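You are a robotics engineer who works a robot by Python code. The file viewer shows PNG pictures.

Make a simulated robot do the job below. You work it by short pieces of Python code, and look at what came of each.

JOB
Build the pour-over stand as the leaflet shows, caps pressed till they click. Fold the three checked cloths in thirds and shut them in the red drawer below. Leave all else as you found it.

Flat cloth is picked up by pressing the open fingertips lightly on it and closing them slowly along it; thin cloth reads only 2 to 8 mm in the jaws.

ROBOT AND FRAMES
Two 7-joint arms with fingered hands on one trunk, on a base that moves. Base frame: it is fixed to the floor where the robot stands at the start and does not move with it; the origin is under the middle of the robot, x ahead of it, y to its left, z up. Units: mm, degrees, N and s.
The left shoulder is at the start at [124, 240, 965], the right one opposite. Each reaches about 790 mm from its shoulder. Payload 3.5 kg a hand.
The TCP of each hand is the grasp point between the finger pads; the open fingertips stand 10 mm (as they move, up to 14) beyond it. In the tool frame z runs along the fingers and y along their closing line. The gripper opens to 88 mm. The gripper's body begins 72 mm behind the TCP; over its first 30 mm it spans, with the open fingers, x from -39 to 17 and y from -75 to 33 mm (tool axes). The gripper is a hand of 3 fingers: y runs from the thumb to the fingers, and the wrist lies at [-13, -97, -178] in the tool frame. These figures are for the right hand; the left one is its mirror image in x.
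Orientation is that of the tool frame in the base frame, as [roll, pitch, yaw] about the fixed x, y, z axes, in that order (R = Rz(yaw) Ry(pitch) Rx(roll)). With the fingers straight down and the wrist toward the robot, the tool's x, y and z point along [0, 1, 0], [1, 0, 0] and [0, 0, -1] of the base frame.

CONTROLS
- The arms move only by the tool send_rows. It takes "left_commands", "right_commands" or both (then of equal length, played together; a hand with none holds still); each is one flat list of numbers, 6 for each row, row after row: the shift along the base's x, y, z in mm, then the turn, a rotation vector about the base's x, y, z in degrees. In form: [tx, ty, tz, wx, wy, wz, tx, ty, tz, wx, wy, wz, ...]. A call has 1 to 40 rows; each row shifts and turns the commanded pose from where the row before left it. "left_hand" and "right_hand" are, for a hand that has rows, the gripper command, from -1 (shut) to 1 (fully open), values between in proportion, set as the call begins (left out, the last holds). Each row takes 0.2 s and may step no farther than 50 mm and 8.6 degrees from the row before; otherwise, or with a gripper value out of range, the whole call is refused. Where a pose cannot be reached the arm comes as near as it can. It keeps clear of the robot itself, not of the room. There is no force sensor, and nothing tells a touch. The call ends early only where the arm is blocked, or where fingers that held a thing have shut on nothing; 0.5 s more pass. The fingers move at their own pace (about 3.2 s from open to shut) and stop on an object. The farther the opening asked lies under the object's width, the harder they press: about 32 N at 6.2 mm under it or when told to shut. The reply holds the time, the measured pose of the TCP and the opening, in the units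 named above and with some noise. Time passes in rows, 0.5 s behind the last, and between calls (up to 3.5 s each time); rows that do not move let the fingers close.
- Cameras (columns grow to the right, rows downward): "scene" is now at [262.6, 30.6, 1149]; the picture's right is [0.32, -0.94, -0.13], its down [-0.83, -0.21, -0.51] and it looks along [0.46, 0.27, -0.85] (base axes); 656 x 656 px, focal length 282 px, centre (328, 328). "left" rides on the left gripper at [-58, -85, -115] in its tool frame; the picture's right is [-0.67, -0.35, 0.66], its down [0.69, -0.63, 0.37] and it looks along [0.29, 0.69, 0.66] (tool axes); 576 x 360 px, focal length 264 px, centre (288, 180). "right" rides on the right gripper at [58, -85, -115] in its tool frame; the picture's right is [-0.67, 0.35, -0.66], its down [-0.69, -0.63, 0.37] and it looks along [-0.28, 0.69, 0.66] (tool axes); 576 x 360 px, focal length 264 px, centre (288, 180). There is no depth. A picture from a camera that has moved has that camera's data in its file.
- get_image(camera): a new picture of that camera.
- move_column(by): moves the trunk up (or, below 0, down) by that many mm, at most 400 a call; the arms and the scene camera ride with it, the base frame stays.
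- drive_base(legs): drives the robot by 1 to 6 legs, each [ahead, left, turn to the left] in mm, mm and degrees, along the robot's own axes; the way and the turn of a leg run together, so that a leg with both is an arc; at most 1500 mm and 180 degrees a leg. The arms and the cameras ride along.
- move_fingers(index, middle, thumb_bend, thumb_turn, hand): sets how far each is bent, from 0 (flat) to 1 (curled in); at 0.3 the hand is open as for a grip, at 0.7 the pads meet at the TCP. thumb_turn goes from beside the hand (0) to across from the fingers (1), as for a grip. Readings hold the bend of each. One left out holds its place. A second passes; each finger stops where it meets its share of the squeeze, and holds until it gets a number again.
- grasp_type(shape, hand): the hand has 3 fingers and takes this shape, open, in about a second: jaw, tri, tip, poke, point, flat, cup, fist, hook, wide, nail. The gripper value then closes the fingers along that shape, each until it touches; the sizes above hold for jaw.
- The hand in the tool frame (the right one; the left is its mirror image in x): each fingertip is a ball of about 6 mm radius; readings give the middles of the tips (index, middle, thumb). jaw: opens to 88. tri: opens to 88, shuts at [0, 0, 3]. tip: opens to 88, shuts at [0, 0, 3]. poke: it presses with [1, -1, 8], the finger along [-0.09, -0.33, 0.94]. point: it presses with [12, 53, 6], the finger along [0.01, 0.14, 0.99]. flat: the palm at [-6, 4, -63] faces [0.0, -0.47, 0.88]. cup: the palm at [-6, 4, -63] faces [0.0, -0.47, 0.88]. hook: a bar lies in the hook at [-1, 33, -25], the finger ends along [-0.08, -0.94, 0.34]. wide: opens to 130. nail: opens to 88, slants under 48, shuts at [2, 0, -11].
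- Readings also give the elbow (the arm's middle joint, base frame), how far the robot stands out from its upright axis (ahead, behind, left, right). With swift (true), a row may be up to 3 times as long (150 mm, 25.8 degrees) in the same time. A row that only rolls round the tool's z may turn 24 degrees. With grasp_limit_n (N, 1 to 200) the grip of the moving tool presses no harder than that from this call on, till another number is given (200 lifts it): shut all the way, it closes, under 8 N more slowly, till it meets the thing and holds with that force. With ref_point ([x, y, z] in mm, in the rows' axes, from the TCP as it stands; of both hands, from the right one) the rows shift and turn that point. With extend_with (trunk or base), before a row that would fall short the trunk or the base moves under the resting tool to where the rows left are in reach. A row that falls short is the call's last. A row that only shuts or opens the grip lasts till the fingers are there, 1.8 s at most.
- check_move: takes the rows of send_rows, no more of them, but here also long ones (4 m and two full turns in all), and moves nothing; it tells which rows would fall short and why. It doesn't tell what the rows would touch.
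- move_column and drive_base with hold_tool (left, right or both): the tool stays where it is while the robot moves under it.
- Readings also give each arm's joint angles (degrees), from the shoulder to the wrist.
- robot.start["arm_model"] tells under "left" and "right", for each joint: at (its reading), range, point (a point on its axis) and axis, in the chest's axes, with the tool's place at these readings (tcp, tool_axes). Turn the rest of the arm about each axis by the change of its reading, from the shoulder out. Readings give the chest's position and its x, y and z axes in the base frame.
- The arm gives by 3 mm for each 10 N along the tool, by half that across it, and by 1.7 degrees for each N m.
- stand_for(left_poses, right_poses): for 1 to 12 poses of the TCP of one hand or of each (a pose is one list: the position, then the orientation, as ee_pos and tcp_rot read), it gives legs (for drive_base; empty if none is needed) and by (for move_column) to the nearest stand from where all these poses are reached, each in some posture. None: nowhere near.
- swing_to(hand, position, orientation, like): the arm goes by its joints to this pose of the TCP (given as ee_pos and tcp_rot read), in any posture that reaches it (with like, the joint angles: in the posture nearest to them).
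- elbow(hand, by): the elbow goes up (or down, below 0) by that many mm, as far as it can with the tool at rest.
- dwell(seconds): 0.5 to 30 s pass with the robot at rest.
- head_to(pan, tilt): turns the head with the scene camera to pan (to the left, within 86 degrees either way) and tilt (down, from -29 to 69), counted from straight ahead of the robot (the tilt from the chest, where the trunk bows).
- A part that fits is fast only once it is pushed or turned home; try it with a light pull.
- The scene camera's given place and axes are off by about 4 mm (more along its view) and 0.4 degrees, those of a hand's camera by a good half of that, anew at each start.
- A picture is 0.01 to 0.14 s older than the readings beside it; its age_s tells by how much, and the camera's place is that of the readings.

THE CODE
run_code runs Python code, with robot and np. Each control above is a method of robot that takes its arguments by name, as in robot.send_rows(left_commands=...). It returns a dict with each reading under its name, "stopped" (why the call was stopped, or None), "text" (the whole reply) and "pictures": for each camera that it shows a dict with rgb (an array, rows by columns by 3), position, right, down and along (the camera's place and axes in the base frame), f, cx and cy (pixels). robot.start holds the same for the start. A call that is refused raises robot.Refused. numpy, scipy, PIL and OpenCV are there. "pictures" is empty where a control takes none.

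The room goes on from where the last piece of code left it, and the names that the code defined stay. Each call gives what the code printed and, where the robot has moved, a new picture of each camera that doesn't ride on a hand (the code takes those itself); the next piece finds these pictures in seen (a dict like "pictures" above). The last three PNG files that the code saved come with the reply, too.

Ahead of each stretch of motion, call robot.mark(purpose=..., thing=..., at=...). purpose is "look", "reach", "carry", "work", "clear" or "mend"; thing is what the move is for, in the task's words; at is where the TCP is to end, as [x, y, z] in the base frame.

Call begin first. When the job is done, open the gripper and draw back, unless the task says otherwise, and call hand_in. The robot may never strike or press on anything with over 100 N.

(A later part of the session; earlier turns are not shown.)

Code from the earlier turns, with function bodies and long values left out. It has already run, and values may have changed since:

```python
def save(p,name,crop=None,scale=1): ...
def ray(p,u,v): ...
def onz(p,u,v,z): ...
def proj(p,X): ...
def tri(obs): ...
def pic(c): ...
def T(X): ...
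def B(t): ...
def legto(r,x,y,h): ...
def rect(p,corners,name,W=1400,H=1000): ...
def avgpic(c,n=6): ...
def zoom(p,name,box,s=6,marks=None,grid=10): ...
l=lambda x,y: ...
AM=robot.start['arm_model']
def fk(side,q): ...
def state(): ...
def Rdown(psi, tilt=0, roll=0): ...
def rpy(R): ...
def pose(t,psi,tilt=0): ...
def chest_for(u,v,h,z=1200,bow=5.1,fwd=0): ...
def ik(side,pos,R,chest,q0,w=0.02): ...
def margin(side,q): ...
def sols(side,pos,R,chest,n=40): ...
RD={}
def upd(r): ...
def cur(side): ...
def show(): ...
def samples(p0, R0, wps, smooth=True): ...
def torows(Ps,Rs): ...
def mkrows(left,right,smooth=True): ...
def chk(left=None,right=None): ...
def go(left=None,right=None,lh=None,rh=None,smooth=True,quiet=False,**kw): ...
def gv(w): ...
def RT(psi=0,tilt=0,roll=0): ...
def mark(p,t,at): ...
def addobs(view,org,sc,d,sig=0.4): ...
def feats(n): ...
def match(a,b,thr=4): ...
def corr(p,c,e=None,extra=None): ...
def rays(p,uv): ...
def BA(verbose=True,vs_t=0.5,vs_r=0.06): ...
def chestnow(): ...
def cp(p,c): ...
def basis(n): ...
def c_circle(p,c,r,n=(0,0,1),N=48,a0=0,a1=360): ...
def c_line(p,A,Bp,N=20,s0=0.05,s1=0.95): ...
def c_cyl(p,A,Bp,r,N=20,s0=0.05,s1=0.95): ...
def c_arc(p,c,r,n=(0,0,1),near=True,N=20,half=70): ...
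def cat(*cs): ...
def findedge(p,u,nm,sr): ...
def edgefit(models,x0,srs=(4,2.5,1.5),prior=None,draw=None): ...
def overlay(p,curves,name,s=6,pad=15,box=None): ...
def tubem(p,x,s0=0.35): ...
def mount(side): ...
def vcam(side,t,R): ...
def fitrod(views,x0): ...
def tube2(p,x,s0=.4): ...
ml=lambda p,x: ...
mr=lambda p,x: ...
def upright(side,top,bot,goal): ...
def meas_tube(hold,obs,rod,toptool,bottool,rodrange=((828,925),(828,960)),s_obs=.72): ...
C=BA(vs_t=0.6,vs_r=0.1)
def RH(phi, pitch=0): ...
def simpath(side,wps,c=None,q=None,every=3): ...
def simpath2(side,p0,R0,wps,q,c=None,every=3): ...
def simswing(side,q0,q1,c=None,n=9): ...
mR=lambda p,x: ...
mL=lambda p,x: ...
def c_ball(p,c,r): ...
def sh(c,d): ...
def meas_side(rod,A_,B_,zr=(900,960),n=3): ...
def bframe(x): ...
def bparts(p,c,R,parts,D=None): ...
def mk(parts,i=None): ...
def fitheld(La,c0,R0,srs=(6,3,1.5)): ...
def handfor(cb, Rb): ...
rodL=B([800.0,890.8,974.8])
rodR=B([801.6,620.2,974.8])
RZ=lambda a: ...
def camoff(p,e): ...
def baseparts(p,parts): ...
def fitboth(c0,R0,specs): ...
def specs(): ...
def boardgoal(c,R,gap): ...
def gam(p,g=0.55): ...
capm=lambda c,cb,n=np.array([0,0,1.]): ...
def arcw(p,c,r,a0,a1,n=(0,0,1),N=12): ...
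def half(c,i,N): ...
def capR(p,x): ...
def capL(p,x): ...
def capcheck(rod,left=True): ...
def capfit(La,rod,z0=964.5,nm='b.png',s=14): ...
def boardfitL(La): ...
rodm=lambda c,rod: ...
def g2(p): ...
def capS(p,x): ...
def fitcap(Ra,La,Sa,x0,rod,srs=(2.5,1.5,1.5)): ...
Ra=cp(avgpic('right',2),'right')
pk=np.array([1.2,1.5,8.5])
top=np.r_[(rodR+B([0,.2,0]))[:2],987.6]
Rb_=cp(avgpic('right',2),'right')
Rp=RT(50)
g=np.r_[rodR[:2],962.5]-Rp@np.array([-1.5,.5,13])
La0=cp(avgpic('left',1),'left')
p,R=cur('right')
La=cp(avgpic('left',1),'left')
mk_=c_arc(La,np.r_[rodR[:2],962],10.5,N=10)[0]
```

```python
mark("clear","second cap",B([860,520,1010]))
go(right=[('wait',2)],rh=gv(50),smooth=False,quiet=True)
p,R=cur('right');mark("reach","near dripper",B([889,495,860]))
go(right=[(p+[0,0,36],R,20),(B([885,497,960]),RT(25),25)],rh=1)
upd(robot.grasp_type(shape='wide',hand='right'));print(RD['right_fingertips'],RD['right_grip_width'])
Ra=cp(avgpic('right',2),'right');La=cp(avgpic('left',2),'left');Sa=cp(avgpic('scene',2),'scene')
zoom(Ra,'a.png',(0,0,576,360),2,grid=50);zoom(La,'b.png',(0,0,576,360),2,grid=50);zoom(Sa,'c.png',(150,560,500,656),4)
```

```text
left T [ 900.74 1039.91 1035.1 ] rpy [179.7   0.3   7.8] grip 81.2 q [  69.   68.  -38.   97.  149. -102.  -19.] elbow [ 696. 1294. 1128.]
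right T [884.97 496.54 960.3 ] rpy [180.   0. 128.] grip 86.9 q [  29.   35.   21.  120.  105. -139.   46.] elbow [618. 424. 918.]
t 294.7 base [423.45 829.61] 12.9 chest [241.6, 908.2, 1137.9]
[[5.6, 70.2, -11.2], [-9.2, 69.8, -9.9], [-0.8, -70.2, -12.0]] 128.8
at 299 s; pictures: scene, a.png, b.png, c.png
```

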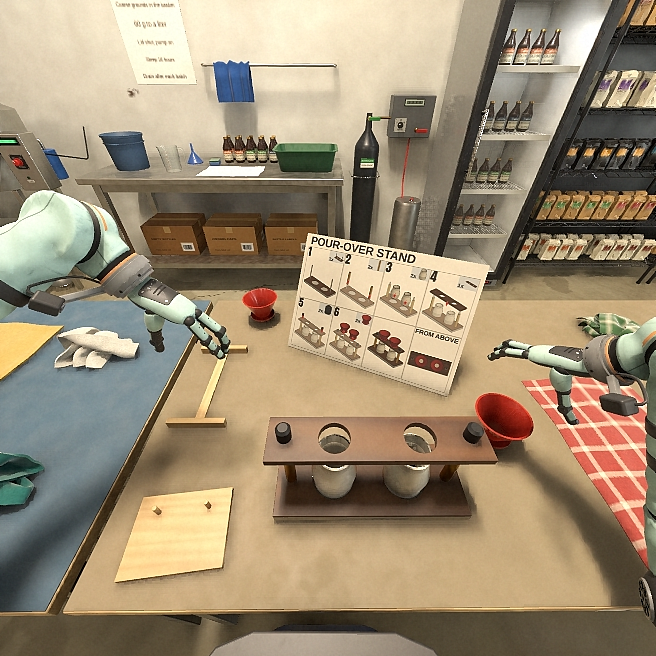

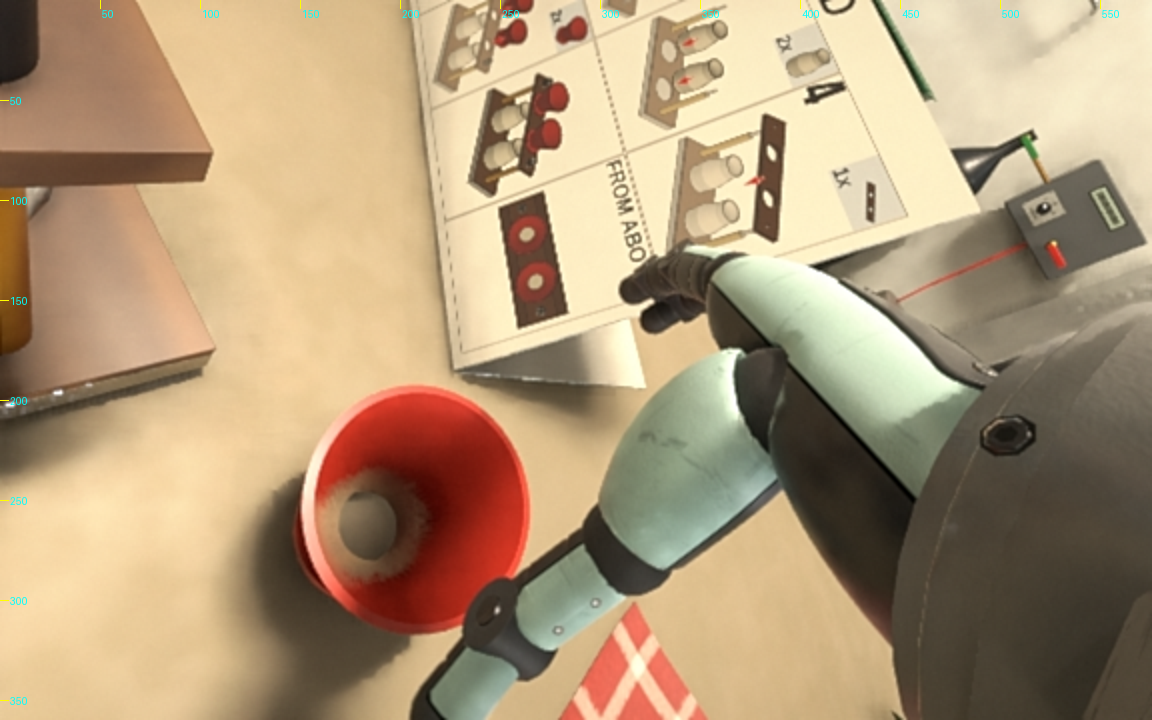

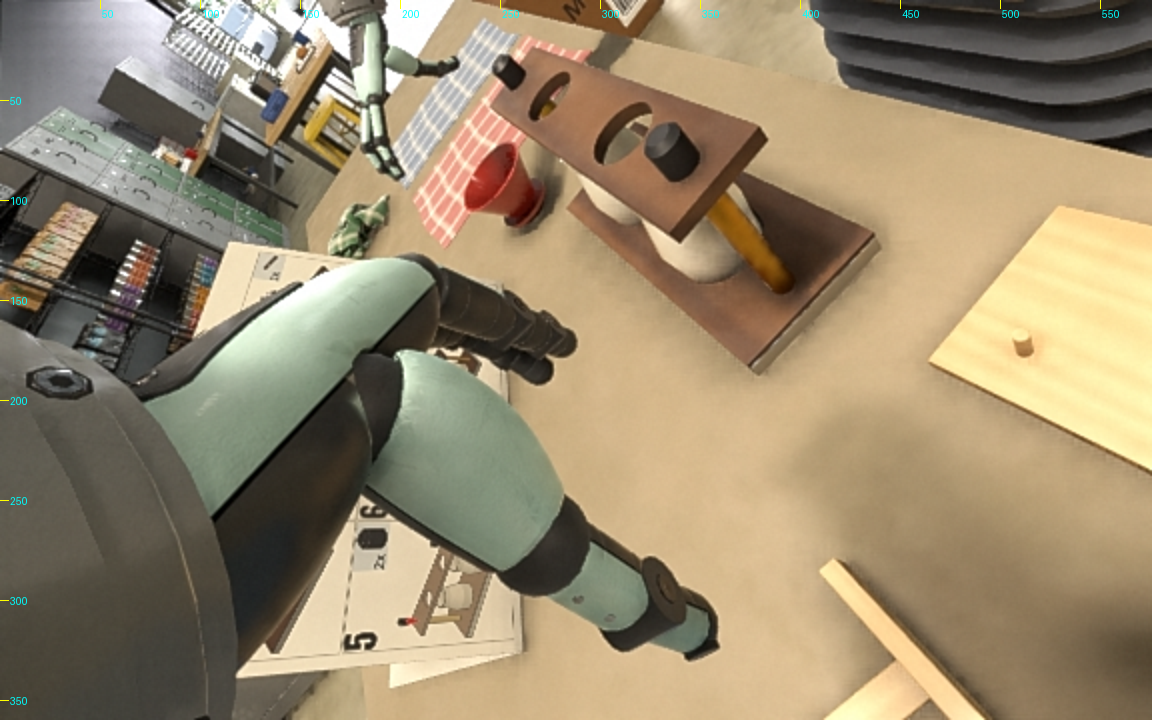

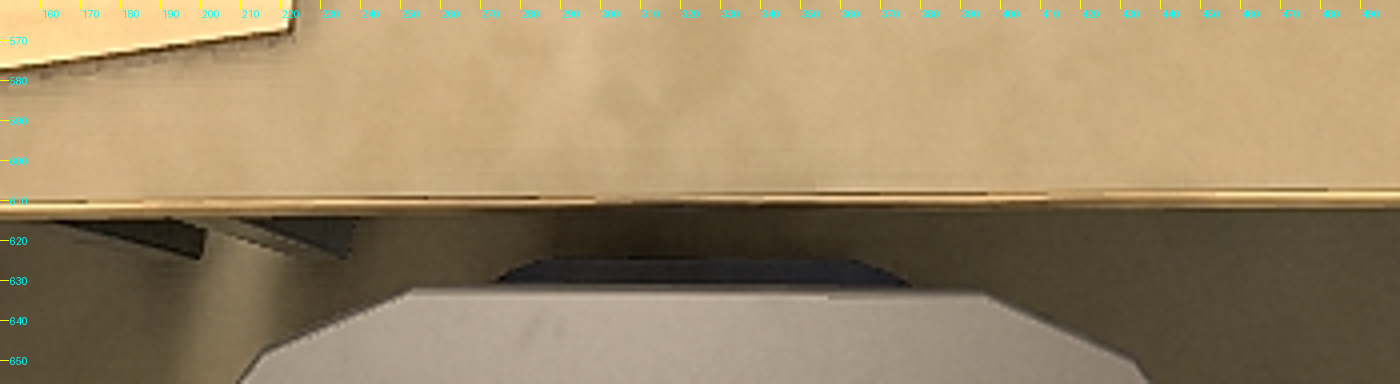

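```python
show()
import inspect
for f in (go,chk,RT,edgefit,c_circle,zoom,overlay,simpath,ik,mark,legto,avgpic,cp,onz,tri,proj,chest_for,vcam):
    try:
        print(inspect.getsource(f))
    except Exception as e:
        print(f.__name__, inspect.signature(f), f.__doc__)
from PIL import Image
Image.fromarray(Ra['rgb']).resize((1152,720),Image.LANCZOS).save('ra.png')
Image.fromarray(Sa['rgb']).resize((1312,1312),Image.LANCZOS).save('sa.png')
Image.fromarray(La['rgb']).resize((1152,720),Image.LANCZOS).save('la.png')
```

```text
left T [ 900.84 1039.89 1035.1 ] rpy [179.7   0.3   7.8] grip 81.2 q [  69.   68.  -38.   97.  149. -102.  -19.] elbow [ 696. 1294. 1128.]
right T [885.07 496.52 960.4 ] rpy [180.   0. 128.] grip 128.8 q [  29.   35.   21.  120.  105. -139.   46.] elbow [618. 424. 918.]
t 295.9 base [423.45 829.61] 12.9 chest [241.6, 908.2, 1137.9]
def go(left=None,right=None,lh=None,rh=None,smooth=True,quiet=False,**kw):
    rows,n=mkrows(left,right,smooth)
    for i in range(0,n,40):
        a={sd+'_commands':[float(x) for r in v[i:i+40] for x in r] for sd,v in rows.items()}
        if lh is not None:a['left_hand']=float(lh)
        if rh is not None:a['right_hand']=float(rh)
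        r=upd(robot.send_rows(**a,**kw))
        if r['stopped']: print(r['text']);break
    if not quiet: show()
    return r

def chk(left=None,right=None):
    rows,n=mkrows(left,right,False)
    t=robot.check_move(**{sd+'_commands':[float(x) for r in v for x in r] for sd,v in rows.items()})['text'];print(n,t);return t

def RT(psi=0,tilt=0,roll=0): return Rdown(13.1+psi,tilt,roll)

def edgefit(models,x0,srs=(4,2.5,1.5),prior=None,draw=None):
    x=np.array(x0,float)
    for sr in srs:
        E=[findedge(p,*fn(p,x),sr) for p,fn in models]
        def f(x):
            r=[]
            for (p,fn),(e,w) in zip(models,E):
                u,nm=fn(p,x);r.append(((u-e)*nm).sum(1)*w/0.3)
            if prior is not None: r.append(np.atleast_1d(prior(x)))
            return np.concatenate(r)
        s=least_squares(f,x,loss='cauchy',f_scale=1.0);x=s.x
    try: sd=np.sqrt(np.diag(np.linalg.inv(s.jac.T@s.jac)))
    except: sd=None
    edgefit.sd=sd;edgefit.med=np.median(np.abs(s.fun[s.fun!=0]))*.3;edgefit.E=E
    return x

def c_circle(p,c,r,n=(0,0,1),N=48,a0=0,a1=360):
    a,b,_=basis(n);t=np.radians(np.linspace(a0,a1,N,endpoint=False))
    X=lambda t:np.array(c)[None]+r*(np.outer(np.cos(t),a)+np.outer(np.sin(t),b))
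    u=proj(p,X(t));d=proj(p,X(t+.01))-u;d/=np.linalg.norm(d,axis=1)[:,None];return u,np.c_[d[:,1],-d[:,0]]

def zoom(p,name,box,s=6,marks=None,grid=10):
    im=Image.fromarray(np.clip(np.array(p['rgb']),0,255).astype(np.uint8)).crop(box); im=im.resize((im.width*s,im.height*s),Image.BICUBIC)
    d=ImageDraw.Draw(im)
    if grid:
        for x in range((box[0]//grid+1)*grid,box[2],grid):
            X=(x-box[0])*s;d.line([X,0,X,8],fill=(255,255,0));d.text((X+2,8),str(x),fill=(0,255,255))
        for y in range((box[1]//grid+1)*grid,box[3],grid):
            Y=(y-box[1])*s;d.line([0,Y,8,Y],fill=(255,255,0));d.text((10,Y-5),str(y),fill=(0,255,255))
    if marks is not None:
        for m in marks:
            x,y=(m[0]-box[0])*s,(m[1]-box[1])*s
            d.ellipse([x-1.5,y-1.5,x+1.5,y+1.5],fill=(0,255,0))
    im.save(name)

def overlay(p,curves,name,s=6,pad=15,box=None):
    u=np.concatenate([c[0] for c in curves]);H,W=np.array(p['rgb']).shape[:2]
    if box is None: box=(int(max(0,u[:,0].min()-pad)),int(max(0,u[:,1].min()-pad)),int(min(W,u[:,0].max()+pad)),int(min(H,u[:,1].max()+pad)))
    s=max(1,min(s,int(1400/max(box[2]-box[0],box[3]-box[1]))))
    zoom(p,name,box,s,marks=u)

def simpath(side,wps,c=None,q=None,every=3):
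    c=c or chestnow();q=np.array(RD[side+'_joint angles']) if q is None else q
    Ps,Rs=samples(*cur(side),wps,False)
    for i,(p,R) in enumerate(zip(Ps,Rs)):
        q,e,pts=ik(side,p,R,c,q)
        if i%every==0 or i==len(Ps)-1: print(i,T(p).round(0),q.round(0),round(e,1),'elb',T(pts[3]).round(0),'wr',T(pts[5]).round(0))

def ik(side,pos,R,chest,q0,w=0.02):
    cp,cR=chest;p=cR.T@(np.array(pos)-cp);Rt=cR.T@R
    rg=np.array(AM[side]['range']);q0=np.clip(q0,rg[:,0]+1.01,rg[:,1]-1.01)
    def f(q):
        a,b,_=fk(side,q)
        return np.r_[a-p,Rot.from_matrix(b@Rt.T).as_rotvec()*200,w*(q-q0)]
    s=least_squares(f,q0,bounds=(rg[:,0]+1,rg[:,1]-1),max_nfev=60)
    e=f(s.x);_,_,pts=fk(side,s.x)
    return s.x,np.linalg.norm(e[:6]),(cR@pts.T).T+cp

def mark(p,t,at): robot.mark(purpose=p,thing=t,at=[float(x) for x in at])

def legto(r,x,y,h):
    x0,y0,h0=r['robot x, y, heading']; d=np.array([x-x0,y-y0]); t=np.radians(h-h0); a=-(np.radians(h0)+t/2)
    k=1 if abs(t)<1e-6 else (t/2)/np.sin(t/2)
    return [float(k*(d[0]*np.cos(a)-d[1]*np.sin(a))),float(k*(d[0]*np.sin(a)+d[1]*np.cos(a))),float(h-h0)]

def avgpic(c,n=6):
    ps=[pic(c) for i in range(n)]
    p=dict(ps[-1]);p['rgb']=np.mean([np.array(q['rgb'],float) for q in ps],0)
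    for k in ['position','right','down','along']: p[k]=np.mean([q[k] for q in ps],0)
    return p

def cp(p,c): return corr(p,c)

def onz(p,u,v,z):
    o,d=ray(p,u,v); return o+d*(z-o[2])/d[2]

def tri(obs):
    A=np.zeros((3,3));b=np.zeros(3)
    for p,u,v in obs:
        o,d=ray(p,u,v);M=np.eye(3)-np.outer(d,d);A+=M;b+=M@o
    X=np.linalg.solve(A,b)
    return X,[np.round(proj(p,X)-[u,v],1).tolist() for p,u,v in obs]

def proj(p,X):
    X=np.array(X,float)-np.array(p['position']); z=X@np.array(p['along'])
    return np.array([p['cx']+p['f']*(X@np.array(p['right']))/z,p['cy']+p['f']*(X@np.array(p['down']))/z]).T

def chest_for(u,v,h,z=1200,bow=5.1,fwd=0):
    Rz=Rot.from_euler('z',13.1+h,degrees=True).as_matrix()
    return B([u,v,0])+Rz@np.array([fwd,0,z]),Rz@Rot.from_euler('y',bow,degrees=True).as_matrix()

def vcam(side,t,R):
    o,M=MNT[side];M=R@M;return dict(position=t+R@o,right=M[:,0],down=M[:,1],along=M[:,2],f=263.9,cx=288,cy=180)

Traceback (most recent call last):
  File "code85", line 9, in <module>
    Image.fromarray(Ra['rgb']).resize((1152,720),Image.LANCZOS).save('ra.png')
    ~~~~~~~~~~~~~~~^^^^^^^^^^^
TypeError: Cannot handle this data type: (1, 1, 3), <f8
at 299 s; pictures: none, as the robot has not moved
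```

```python
zoom(Ra,'ra.png',(0,0,576,360),2,grid=50)
zoom(Sa,'sa.png',(0,0,656,656),2,grid=50)
zoom(La,'la.png',(0,0,576,360),2,grid=50)
print(RD.keys())
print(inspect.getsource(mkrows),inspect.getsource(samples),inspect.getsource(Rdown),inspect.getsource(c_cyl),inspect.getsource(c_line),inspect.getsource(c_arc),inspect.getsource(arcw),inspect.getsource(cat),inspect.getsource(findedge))
print(list(C.keys()))
```

```text
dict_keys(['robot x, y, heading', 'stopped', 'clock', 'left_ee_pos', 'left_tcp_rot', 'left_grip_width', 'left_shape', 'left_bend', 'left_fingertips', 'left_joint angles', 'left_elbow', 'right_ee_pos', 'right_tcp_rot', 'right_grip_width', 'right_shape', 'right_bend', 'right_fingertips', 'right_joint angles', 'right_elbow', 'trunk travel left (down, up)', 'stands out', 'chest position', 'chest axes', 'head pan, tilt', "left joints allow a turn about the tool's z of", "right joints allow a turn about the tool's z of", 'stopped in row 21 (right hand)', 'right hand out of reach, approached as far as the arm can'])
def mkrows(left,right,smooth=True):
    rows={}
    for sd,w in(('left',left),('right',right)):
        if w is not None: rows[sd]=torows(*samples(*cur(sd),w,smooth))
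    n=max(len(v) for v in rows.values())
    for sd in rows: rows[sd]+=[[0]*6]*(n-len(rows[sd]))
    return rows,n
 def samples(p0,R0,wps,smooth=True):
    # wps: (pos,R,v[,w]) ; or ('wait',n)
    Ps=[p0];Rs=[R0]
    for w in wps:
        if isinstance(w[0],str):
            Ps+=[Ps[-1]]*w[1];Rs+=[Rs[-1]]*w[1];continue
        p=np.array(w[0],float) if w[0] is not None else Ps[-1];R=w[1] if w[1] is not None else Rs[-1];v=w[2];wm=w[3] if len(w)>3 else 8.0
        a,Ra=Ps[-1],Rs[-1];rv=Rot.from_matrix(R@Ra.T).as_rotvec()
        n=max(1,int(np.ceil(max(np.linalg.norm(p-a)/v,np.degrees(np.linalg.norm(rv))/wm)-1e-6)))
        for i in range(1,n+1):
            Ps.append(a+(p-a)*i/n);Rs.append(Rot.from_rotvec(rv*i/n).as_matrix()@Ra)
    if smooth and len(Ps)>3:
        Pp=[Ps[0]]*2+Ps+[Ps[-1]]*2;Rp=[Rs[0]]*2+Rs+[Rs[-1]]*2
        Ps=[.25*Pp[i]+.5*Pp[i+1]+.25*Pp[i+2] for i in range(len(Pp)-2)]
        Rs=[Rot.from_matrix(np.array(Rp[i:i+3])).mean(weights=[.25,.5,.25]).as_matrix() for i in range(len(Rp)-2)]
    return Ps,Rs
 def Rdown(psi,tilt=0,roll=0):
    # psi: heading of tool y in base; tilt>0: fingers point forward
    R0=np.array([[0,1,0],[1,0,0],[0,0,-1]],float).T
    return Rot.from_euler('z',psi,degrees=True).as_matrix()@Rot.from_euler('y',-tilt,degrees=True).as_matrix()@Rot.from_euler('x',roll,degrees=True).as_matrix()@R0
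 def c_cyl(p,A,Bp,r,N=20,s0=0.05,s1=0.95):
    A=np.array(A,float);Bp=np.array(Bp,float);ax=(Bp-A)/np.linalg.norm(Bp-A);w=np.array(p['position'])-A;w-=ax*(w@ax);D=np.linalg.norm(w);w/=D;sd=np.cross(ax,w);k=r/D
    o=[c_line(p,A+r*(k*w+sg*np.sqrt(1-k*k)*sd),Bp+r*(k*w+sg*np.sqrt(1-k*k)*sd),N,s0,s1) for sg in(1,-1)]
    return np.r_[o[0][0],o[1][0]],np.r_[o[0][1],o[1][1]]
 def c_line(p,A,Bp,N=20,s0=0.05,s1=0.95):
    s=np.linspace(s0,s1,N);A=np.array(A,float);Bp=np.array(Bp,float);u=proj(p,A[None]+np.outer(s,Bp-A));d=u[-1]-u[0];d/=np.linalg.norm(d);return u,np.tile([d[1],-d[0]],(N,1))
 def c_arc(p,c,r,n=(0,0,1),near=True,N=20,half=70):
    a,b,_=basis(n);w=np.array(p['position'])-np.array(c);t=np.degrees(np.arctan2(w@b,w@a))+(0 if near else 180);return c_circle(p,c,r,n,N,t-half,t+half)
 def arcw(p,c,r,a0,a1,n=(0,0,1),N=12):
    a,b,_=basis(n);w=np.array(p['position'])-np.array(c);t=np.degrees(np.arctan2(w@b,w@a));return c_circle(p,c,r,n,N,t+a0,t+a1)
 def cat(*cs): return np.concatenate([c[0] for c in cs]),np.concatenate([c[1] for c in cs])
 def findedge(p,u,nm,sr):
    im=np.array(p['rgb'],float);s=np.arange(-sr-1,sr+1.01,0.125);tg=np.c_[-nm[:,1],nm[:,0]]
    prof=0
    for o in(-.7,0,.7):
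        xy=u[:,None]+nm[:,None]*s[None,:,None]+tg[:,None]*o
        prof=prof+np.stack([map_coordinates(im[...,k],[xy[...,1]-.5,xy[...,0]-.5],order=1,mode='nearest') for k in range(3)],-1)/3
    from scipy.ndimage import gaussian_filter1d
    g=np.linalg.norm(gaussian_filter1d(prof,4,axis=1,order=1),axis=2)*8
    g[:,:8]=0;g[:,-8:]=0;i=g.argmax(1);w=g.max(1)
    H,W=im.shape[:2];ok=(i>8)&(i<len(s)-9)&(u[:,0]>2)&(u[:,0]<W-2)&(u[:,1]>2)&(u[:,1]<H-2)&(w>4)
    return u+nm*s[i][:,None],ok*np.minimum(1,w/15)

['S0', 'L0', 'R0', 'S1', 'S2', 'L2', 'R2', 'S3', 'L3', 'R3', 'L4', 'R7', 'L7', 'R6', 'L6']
at 299 s; pictures: ra.png, sa.png, la.png
```

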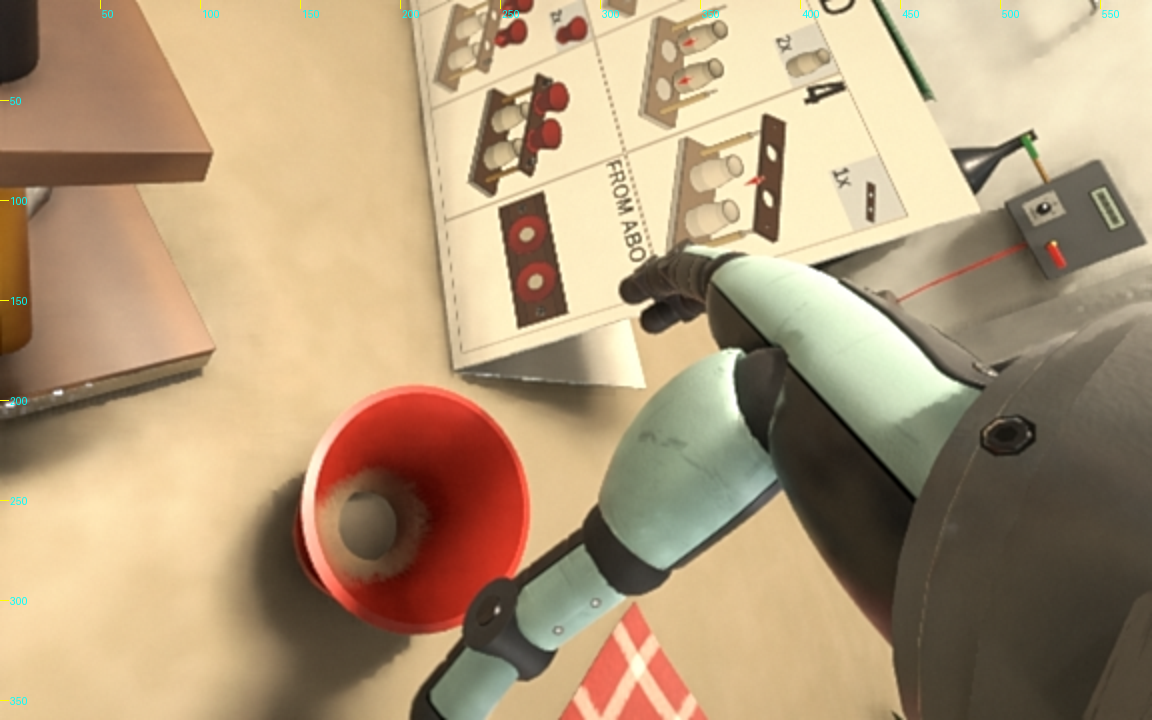

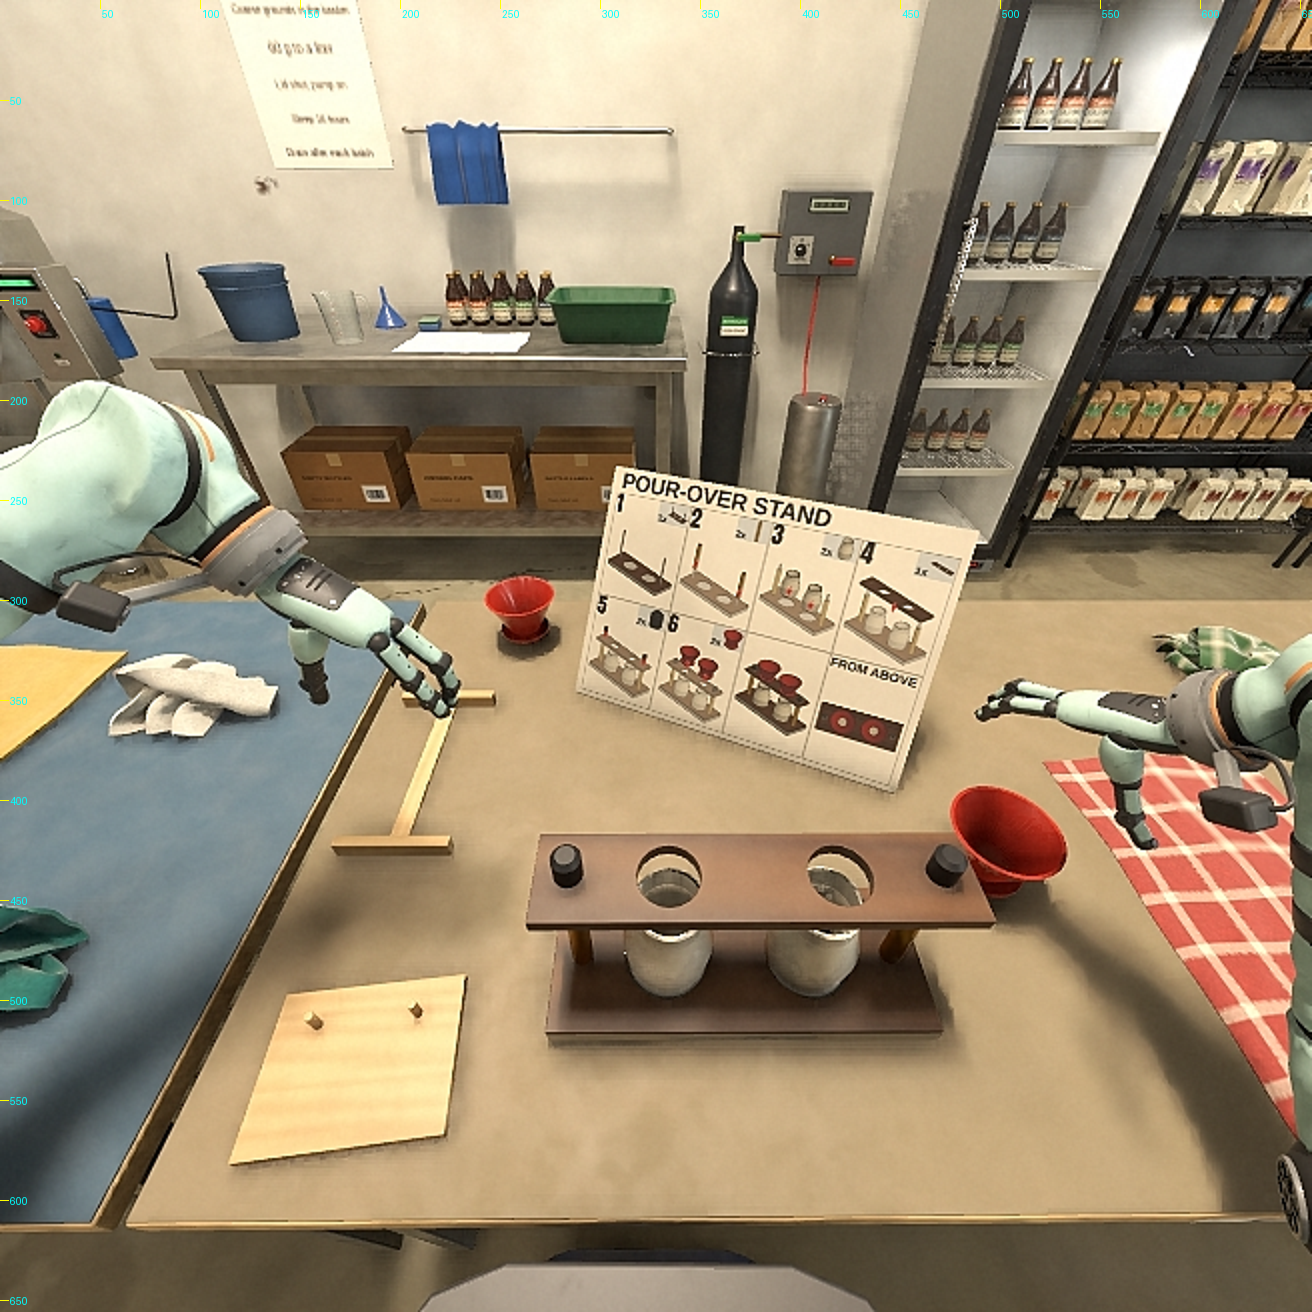

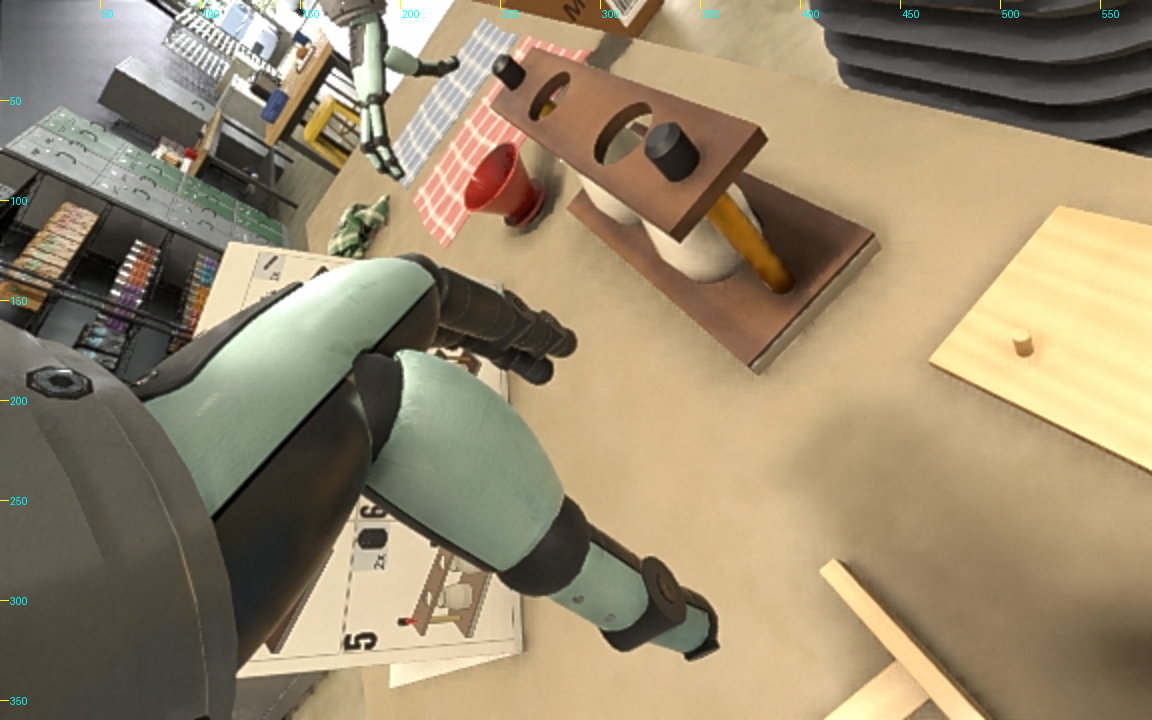

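```python
def f1(p,x): return c_circle(p,B(x[:3]),x[3],N=60)
def fR(p,x):
    u,n=f1(p,x); k=~((u[:,0]>228)&(u[:,1]>285)); return u[k],n[k]
x=[889,495,873,45.5]
overlay(Ra,[f1(Ra,x)],'o1.png',6,25)
overlay(Sa,[f1(Sa,x)],'o2.png',10,25)
overlay(La,[f1(La,x)],'o3.png',12,25)
```

```text
at 299 s; pictures: o1.png, o2.png, o3.png
```

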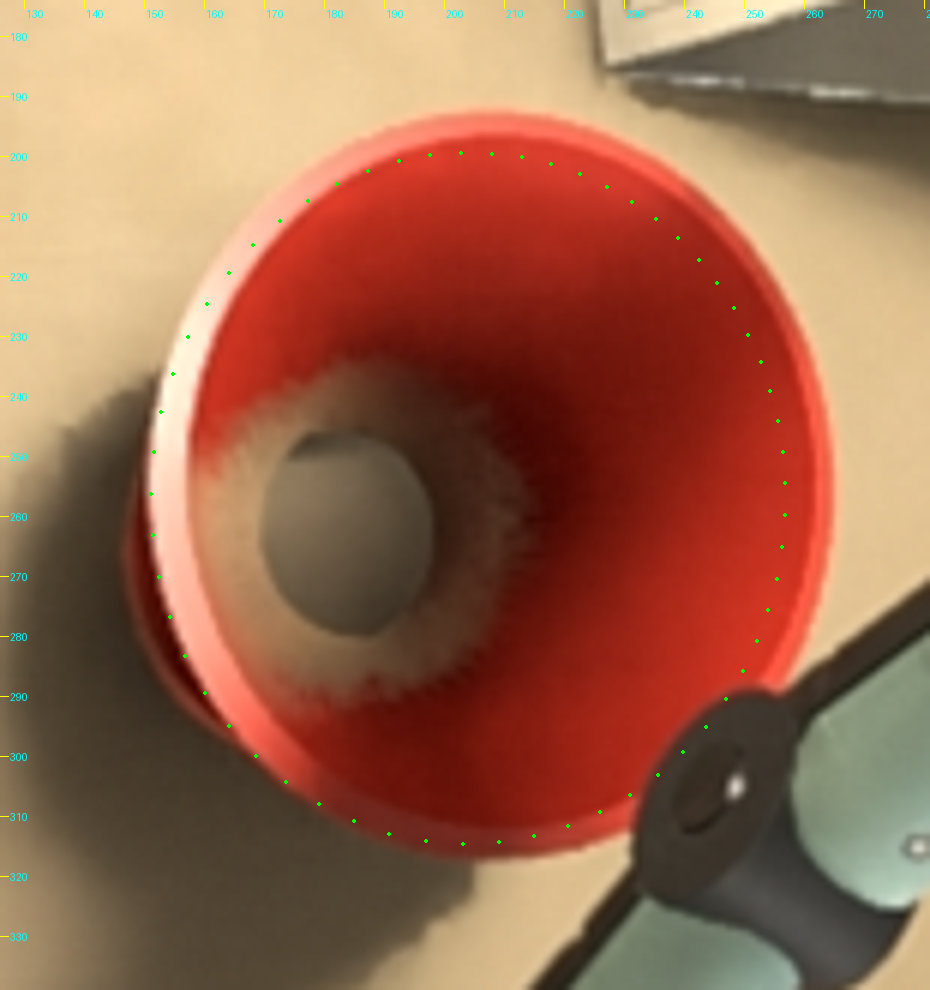

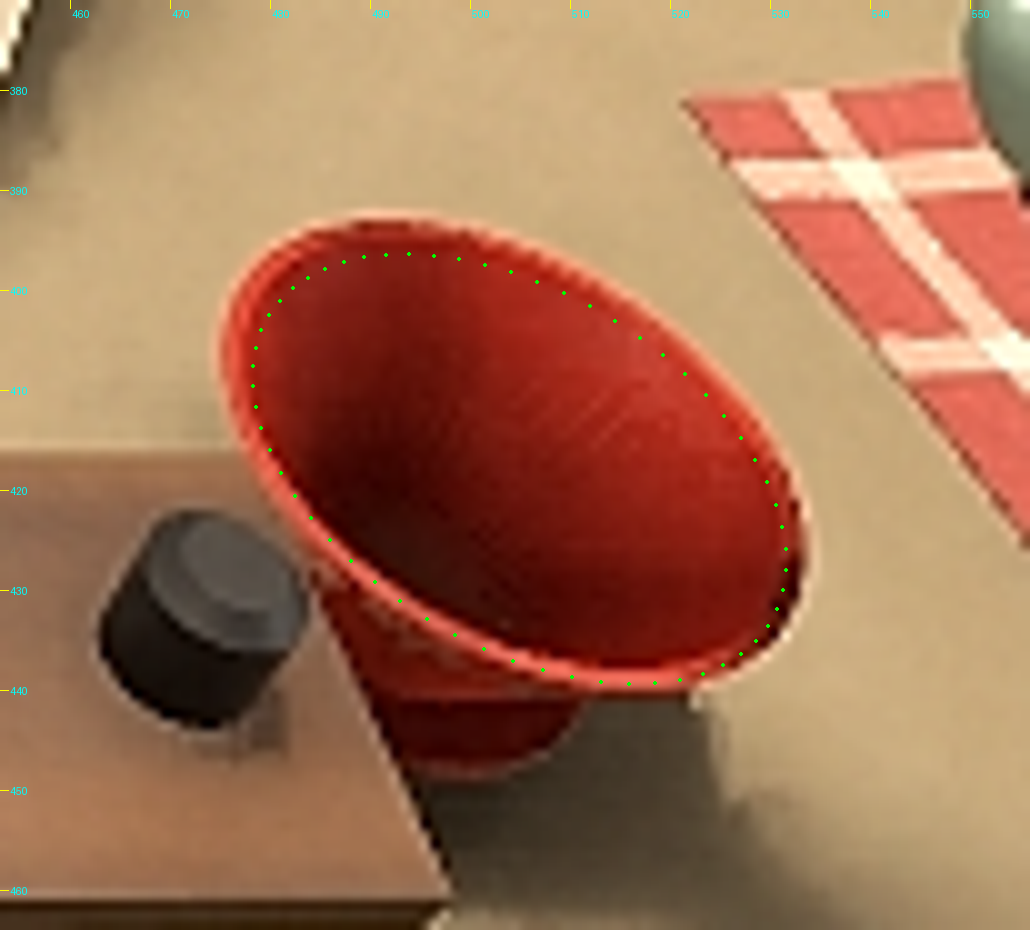

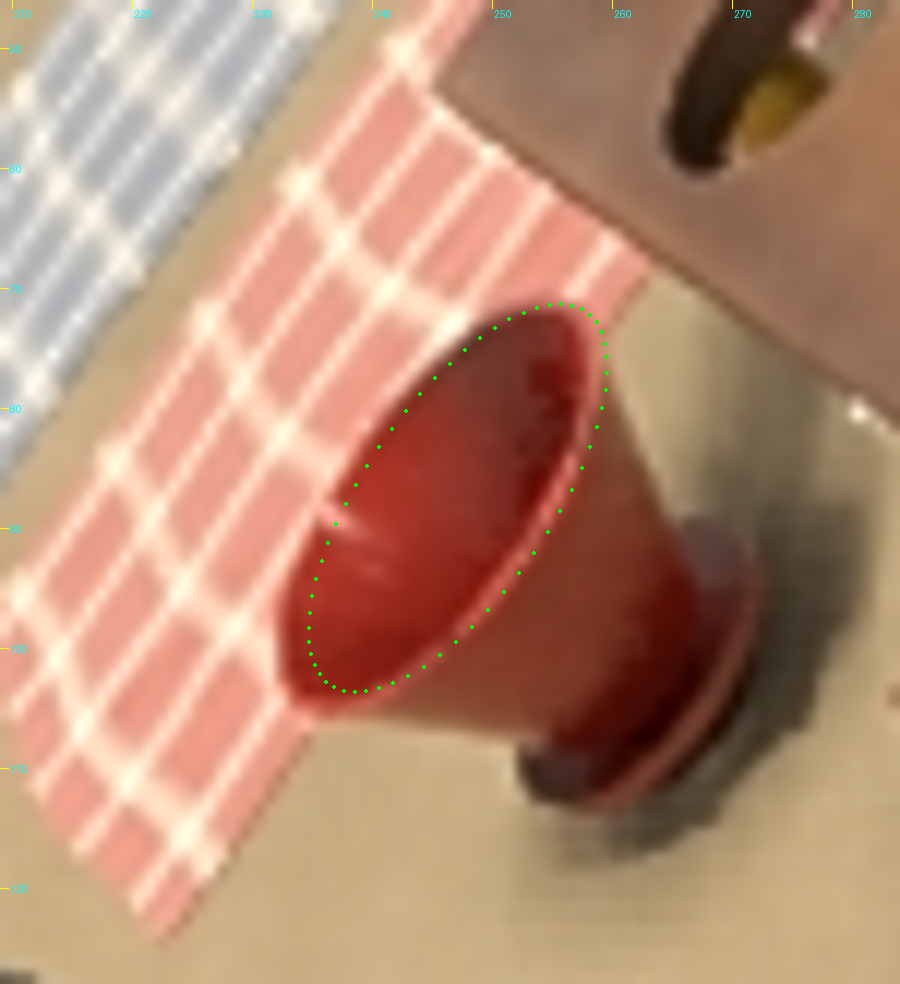

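```python
def farR(p,x):
    u,n=f1(p,x); k=~((u[:,0]>226)&(u[:,1]>283))&~((u[:,0]<165)&(u[:,1]>235)&(u[:,1]<298)); return u[k],n[k]
def farS(p,x): return c_arc(p,B(x[:3]),x[3],near=False,N=30,half=110)
x=edgefit([(Ra,farR),(Sa,farS),(La,farS)],[893.5,495,873.5,48.7],srs=(3,2,1.5))
print(x,edgefit.sd,edgefit.med)
d1=x.copy()
def cone(p,c,r1,z1,r0,z0):
    return cat(c_circle(p,B([c[0],c[1],z1]),r1,N=60),c_circle(p,B([c[0],c[1],z0]),r0,N=40))
def model(p,c,zf=818,rf=35,rs=21):
    return [c_circle(p,B([c[0],c[1],d1[2]]),d1[3],N=60),c_circle(p,B([c[0],c[1],zf]),rf,N=40),c_circle(p,B([c[0],c[1],804]),rs,N=30)]
overlay(Ra,model(Ra,d1),'o1.png',6,25)
overlay(Sa,model(Sa,d1),'o2.png',10,15)
overlay(La,model(La,d1),'o3.png',14,15)
```

```text
Traceback (most recent call last):
  File "code88", line 4, in <module>
    x=edgefit([(Ra,farR),(Sa,farS),(La,farS)],[893.5,495,873.5,48.7],srs=(3,2,1.5))
  File "code20", line 38, in edgefit
    s=least_squares(f,x,loss='cauchy',f_scale=1.0);x=s.x
  File "code20", line 35, in f
    u,nm=fn(p,x);r.append(((u-e)*nm).sum(1)*w/0.3)
                            ~^~
ValueError: operands could not be broadcast together with shapes (42,2) (44,2)
at 299 s; pictures: none, as the robot has not moved
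```

```python
x0=[893.5,495,873.5,48.7]
u,n=f1(Ra,x0); kR=~((u[:,0]>226)&(u[:,1]>283))&~((u[:,0]<165)&(u[:,1]>235)&(u[:,1]<298))
def farR(p,x):
    u,n=f1(p,x); return u[kR],n[kR]
x=edgefit([(Ra,farR),(Sa,farS),(La,farS)],x0,srs=(3,2,1.5))
print(x,edgefit.sd,edgefit.med)
d1=x.copy()
def model(p,c,zf=818,rf=35,rs=21):
    return [c_circle(p,B([c[0],c[1],d1[2]]),d1[3],N=60),c_circle(p,B([c[0],c[1],zf]),rf,N=40),c_circle(p,B([c[0],c[1],804]),rs,N=30)]
overlay(Ra,model(Ra,d1),'o1.png',6,25)
overlay(Sa,model(Sa,d1),'o2.png',10,15)
overlay(La,model(La,d1),'o3.png',14,15)
```

```text
[893.21 494.97 874.49  49.86] [0.17 0.09 0.28 0.09] 0.16273973592939067
at 299 s; pictures: o1.png, o2.png, o3.png
```

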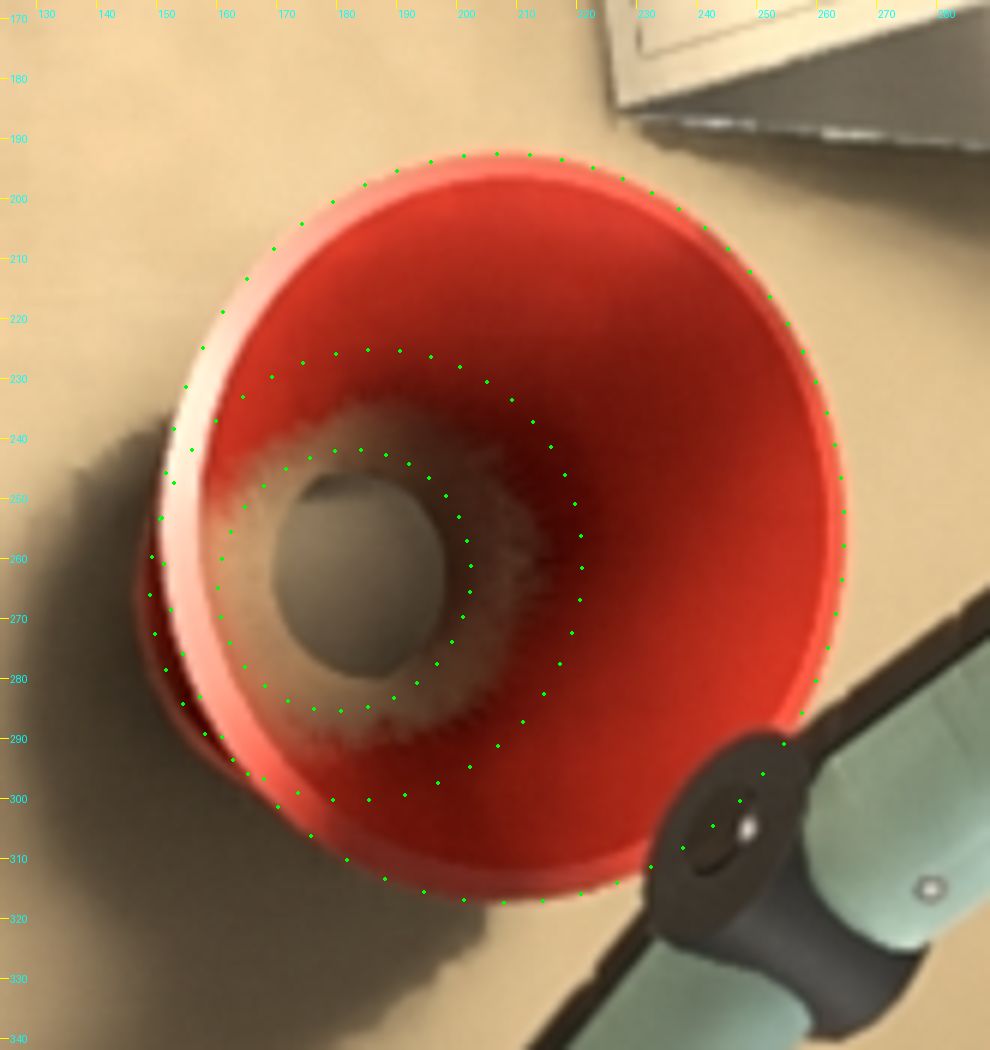

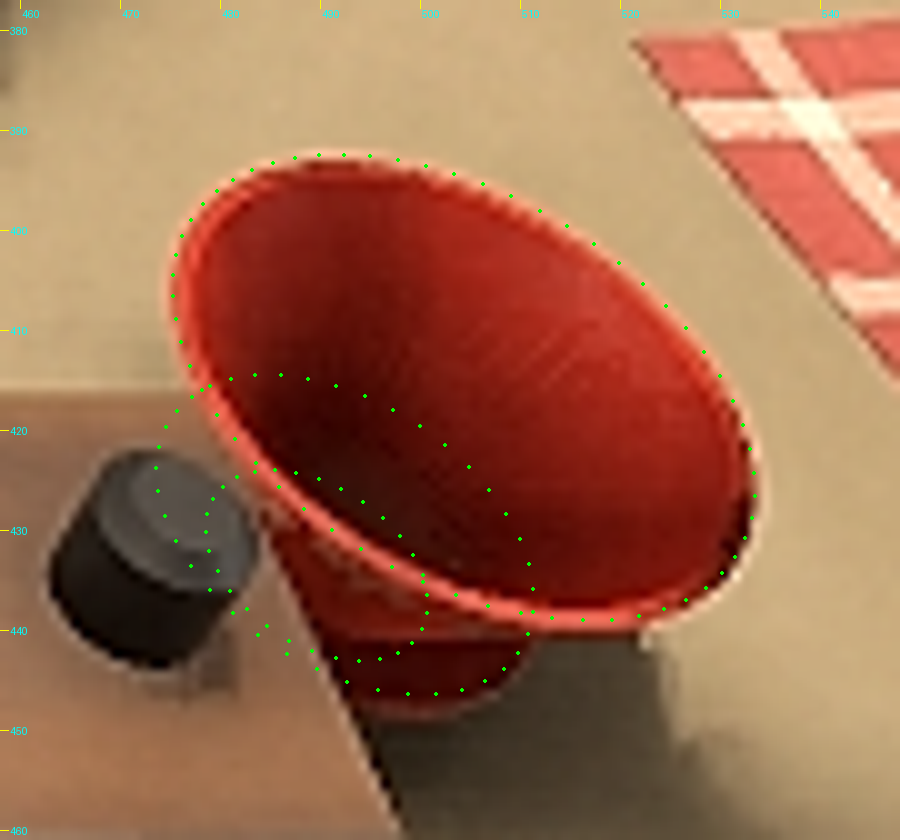

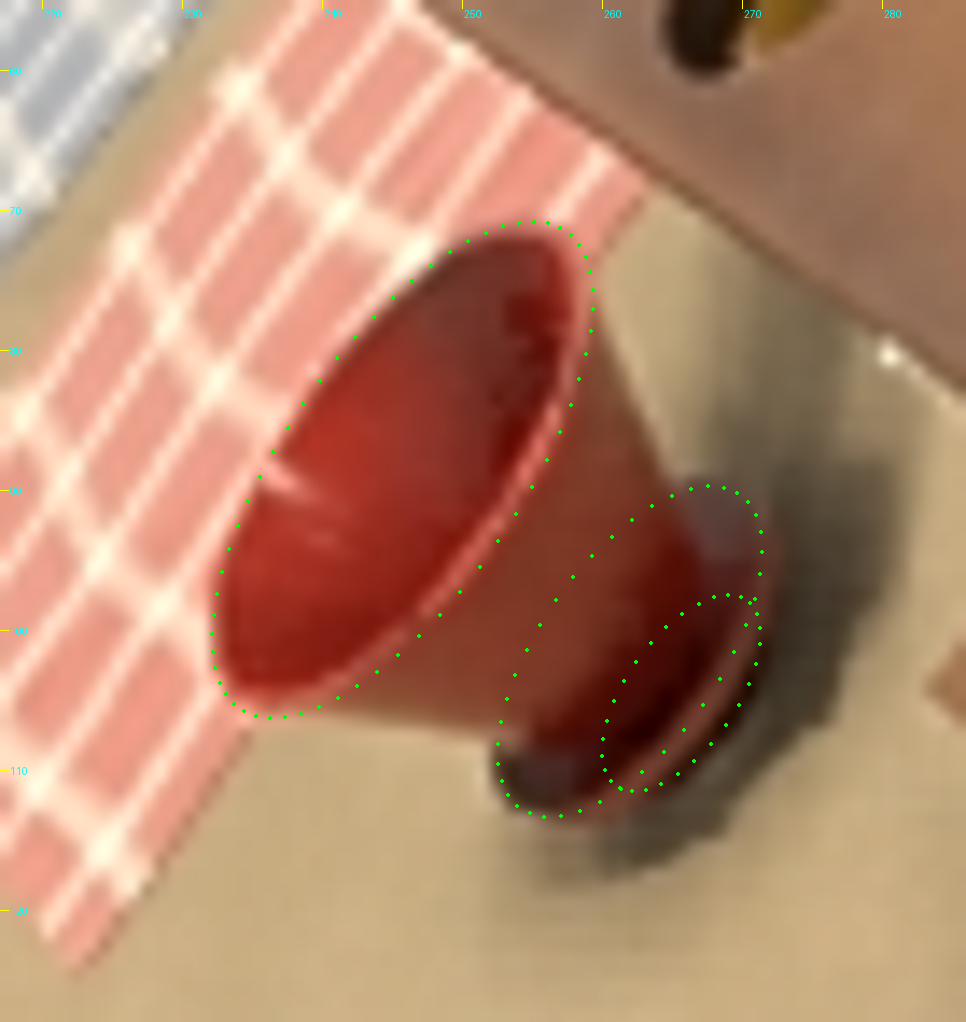

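```python
print(RD['stands out'],RD['trunk travel left (down, up)'],RD['right_fingertips'],RD['right_bend'])
print(AM['right']['range'],AM['left']['range'])
print(T(np.array(RD['chest position'])))
for psi2 in (25,0,-15):
    print('psi',psi2)
    simpath('right',[(B([893.2,495,859]),RT(25),25),(B([893.2,495,1035]),RT(25),40),(B([801.5,693.6,1045]),RT(psi2),30),(B([801.5,693.6,1007]),RT(psi2),20)],every=4)
```

```text
[560.0, 260.0, 540.0, 470.0] [-215.0, 239.0] [[5.6, 70.2, -11.2], [-9.2, 69.8, -9.9], [-0.8, -70.2, -12.0]] [0.14, 0.16, 0.0, 1.0]
[[-66.0, 170.0], [-23.0, 147.0], [-147.0, 147.0], [2.0, 144.0], [-164.0, 164.0], [-164.0, 164.0], [-172.0, 172.0]] [[-66.0, 170.0], [-23.0, 147.0], [-147.0, 147.0], [2.0, 144.0], [-164.0, 164.0], [-164.0, 164.0], [-172.0, 172.0]]
[ 441.16  829.81 1137.9 ]
psi 25
0 [885. 497. 960.] [  30.   34.   20.  119.  104. -139.   45.] 0.0 elb [620. 426. 917.] wr [ 802.  444. 1138.]
4 [892. 495. 879.] [  25.   20.   24.  115.   84. -130.   23.] 0.0 elb [595. 486. 871.] wr [ 809.  443. 1057.]
8 [893. 495. 965.] [  31.   37.   19.  117.  103. -135.   44.] 0.0 elb [623. 416. 926.] wr [ 811.  442. 1142.]
12 [ 870.  545. 1038.] [  39.   52.    9.  125.  116. -133.   65.] 0.0 elb [645. 370. 998.] wr [ 788.  492. 1215.]
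16 [ 824.  644. 1042.] [  51.   56.  -10.  138.  116. -131.   90.] 0.0 elb [ 683.  378. 1038.] wr [ 742.  591. 1220.]
20 [ 802.  694. 1007.] [  49.   36.  -15.  143.  125. -163.  116.] 2.5 elb [703. 456. 968.] wr [ 722.  641. 1186.]
psi 0
0 [885. 497. 960.] [  30.   34.   20.  119.  104. -139.   45.] 0.0 elb [620. 426. 917.] wr [ 802.  444. 1138.]
4 [892. 495. 879.] [  25.   20.   24.  115.   84. -130.   23.] 0.0 elb [595. 486. 871.] wr [ 809.  443. 1057.]
8 [893. 495. 965.] [  31.   37.   19.  117.  103. -135.   44.] 0.0 elb [623. 416. 926.] wr [ 811.  442. 1142.]
12 [ 870.  545. 1038.] [  39.   54.    7.  126.  114. -133.   72.] 0.0 elb [ 644.  365. 1004.] wr [ 783.  501. 1215.]
16 [ 824.  644. 1042.] [  60.   62.  -23.  141.  115. -135.  117.] 0.0 elb [ 692.  369. 1087.] wr [ 729.  621. 1220.]
20 [ 802.  694. 1007.] [  65.   49.  -36.  143.  129. -163.  156.] 7.0 elb [ 736.  428. 1060.] wr [ 714.  684. 1188.]
psi -15
0 [885. 497. 960.] [  30.   34.   20.  119.  104. -139.   45.] 0.0 elb [620. 426. 917.] wr [ 802.  444. 1138.]
4 [892. 495. 879.] [  25.   20.   24.  115.   84. -130.   23.] 0.0 elb [595. 486. 871.] wr [ 809.  443. 1057.]
8 [893. 495. 965.] [  31.   37.   19.  117.  103. -135.   44.] 0.0 elb [623. 416. 926.] wr [ 811.  442. 1142.]
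12 [ 870.  545. 1038.] [  39.   55.    6.  127.  112. -133.   76.] 0.0 elb [ 643.  362. 1009.] wr [ 780.  507. 1215.]
16 [ 824.  644. 1042.] [  69.   66.  -33.  142.  118. -138.  135.] 0.0 elb [ 701.  371. 1122.] wr [ 727.  640. 1220.]
20 [ 802.  694. 1007.] [  84.   56.  -57.  143.  125. -149.  171.] 2.0 elb [ 750.  426. 1147.] wr [ 707.  707. 1186.]
at 299 s; pictures: none, as the robot has not moved
```

```python
q=np.array(RD['right_joint angles'])
for ub in (380,350,320):
  c=chest_for(ub,829.6,-0.2,1138,8.8,17.7)
  for psi in (35,25,10):
    qq=q.copy()
    for pt in ([893-(423-ub),495,1000],[893-(423-ub),495,1055],[820,600,1055],[801.5,693.6,1050],[801.5,693.6,1007]):
        qq,e,pts=ik('right',B(pt),RT(psi),c,qq)
    print(ub,psi,qq.round(0),round(e,1),T(pts[3]).round(0),T(pts[0]).round(0))
```

```text
380 35 [  49.   40.  -14.  133.  107. -134.   79.] 0.0 [658. 438. 981.] [ 432.  656. 1132.]
380 25 [  52.   43.  -19.  135.  104. -136.   93.] 0.0 [664. 430. 998.] [ 432.  656. 1132.]
380 10 [  59.   48.  -29.  136.  105. -140.  117.] 0.0 [ 678.  421. 1035.] [ 432.  656. 1132.]
350 35 [  50.   36.  -13.  126.  104. -135.   73.] 0.0 [635. 457. 974.] [ 402.  656. 1132.]
350 25 [  52.   38.  -17.  128.  101. -136.   86.] 0.0 [639. 449. 987.] [ 402.  656. 1132.]
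350 10 [  58.   43.  -26.  130.  101. -141.  109.] 0.0 [ 651.  438. 1018.] [ 402.  656. 1132.]
320 35 [  52.   31.  -11.  119.  100. -135.   67.] 0.0 [613. 477. 970.] [ 372.  656. 1132.]
320 25 [  53.   34.  -15.  122.   97. -136.   79.] 0.0 [616. 469. 979.] [ 372.  656. 1132.]
320 10 [  57.   38.  -23.  123.   97. -141.  101.] 0.0 [ 625.  457. 1004.] [ 372.  656. 1132.]
at 299 s; pictures: none, as the robot has not moved
```

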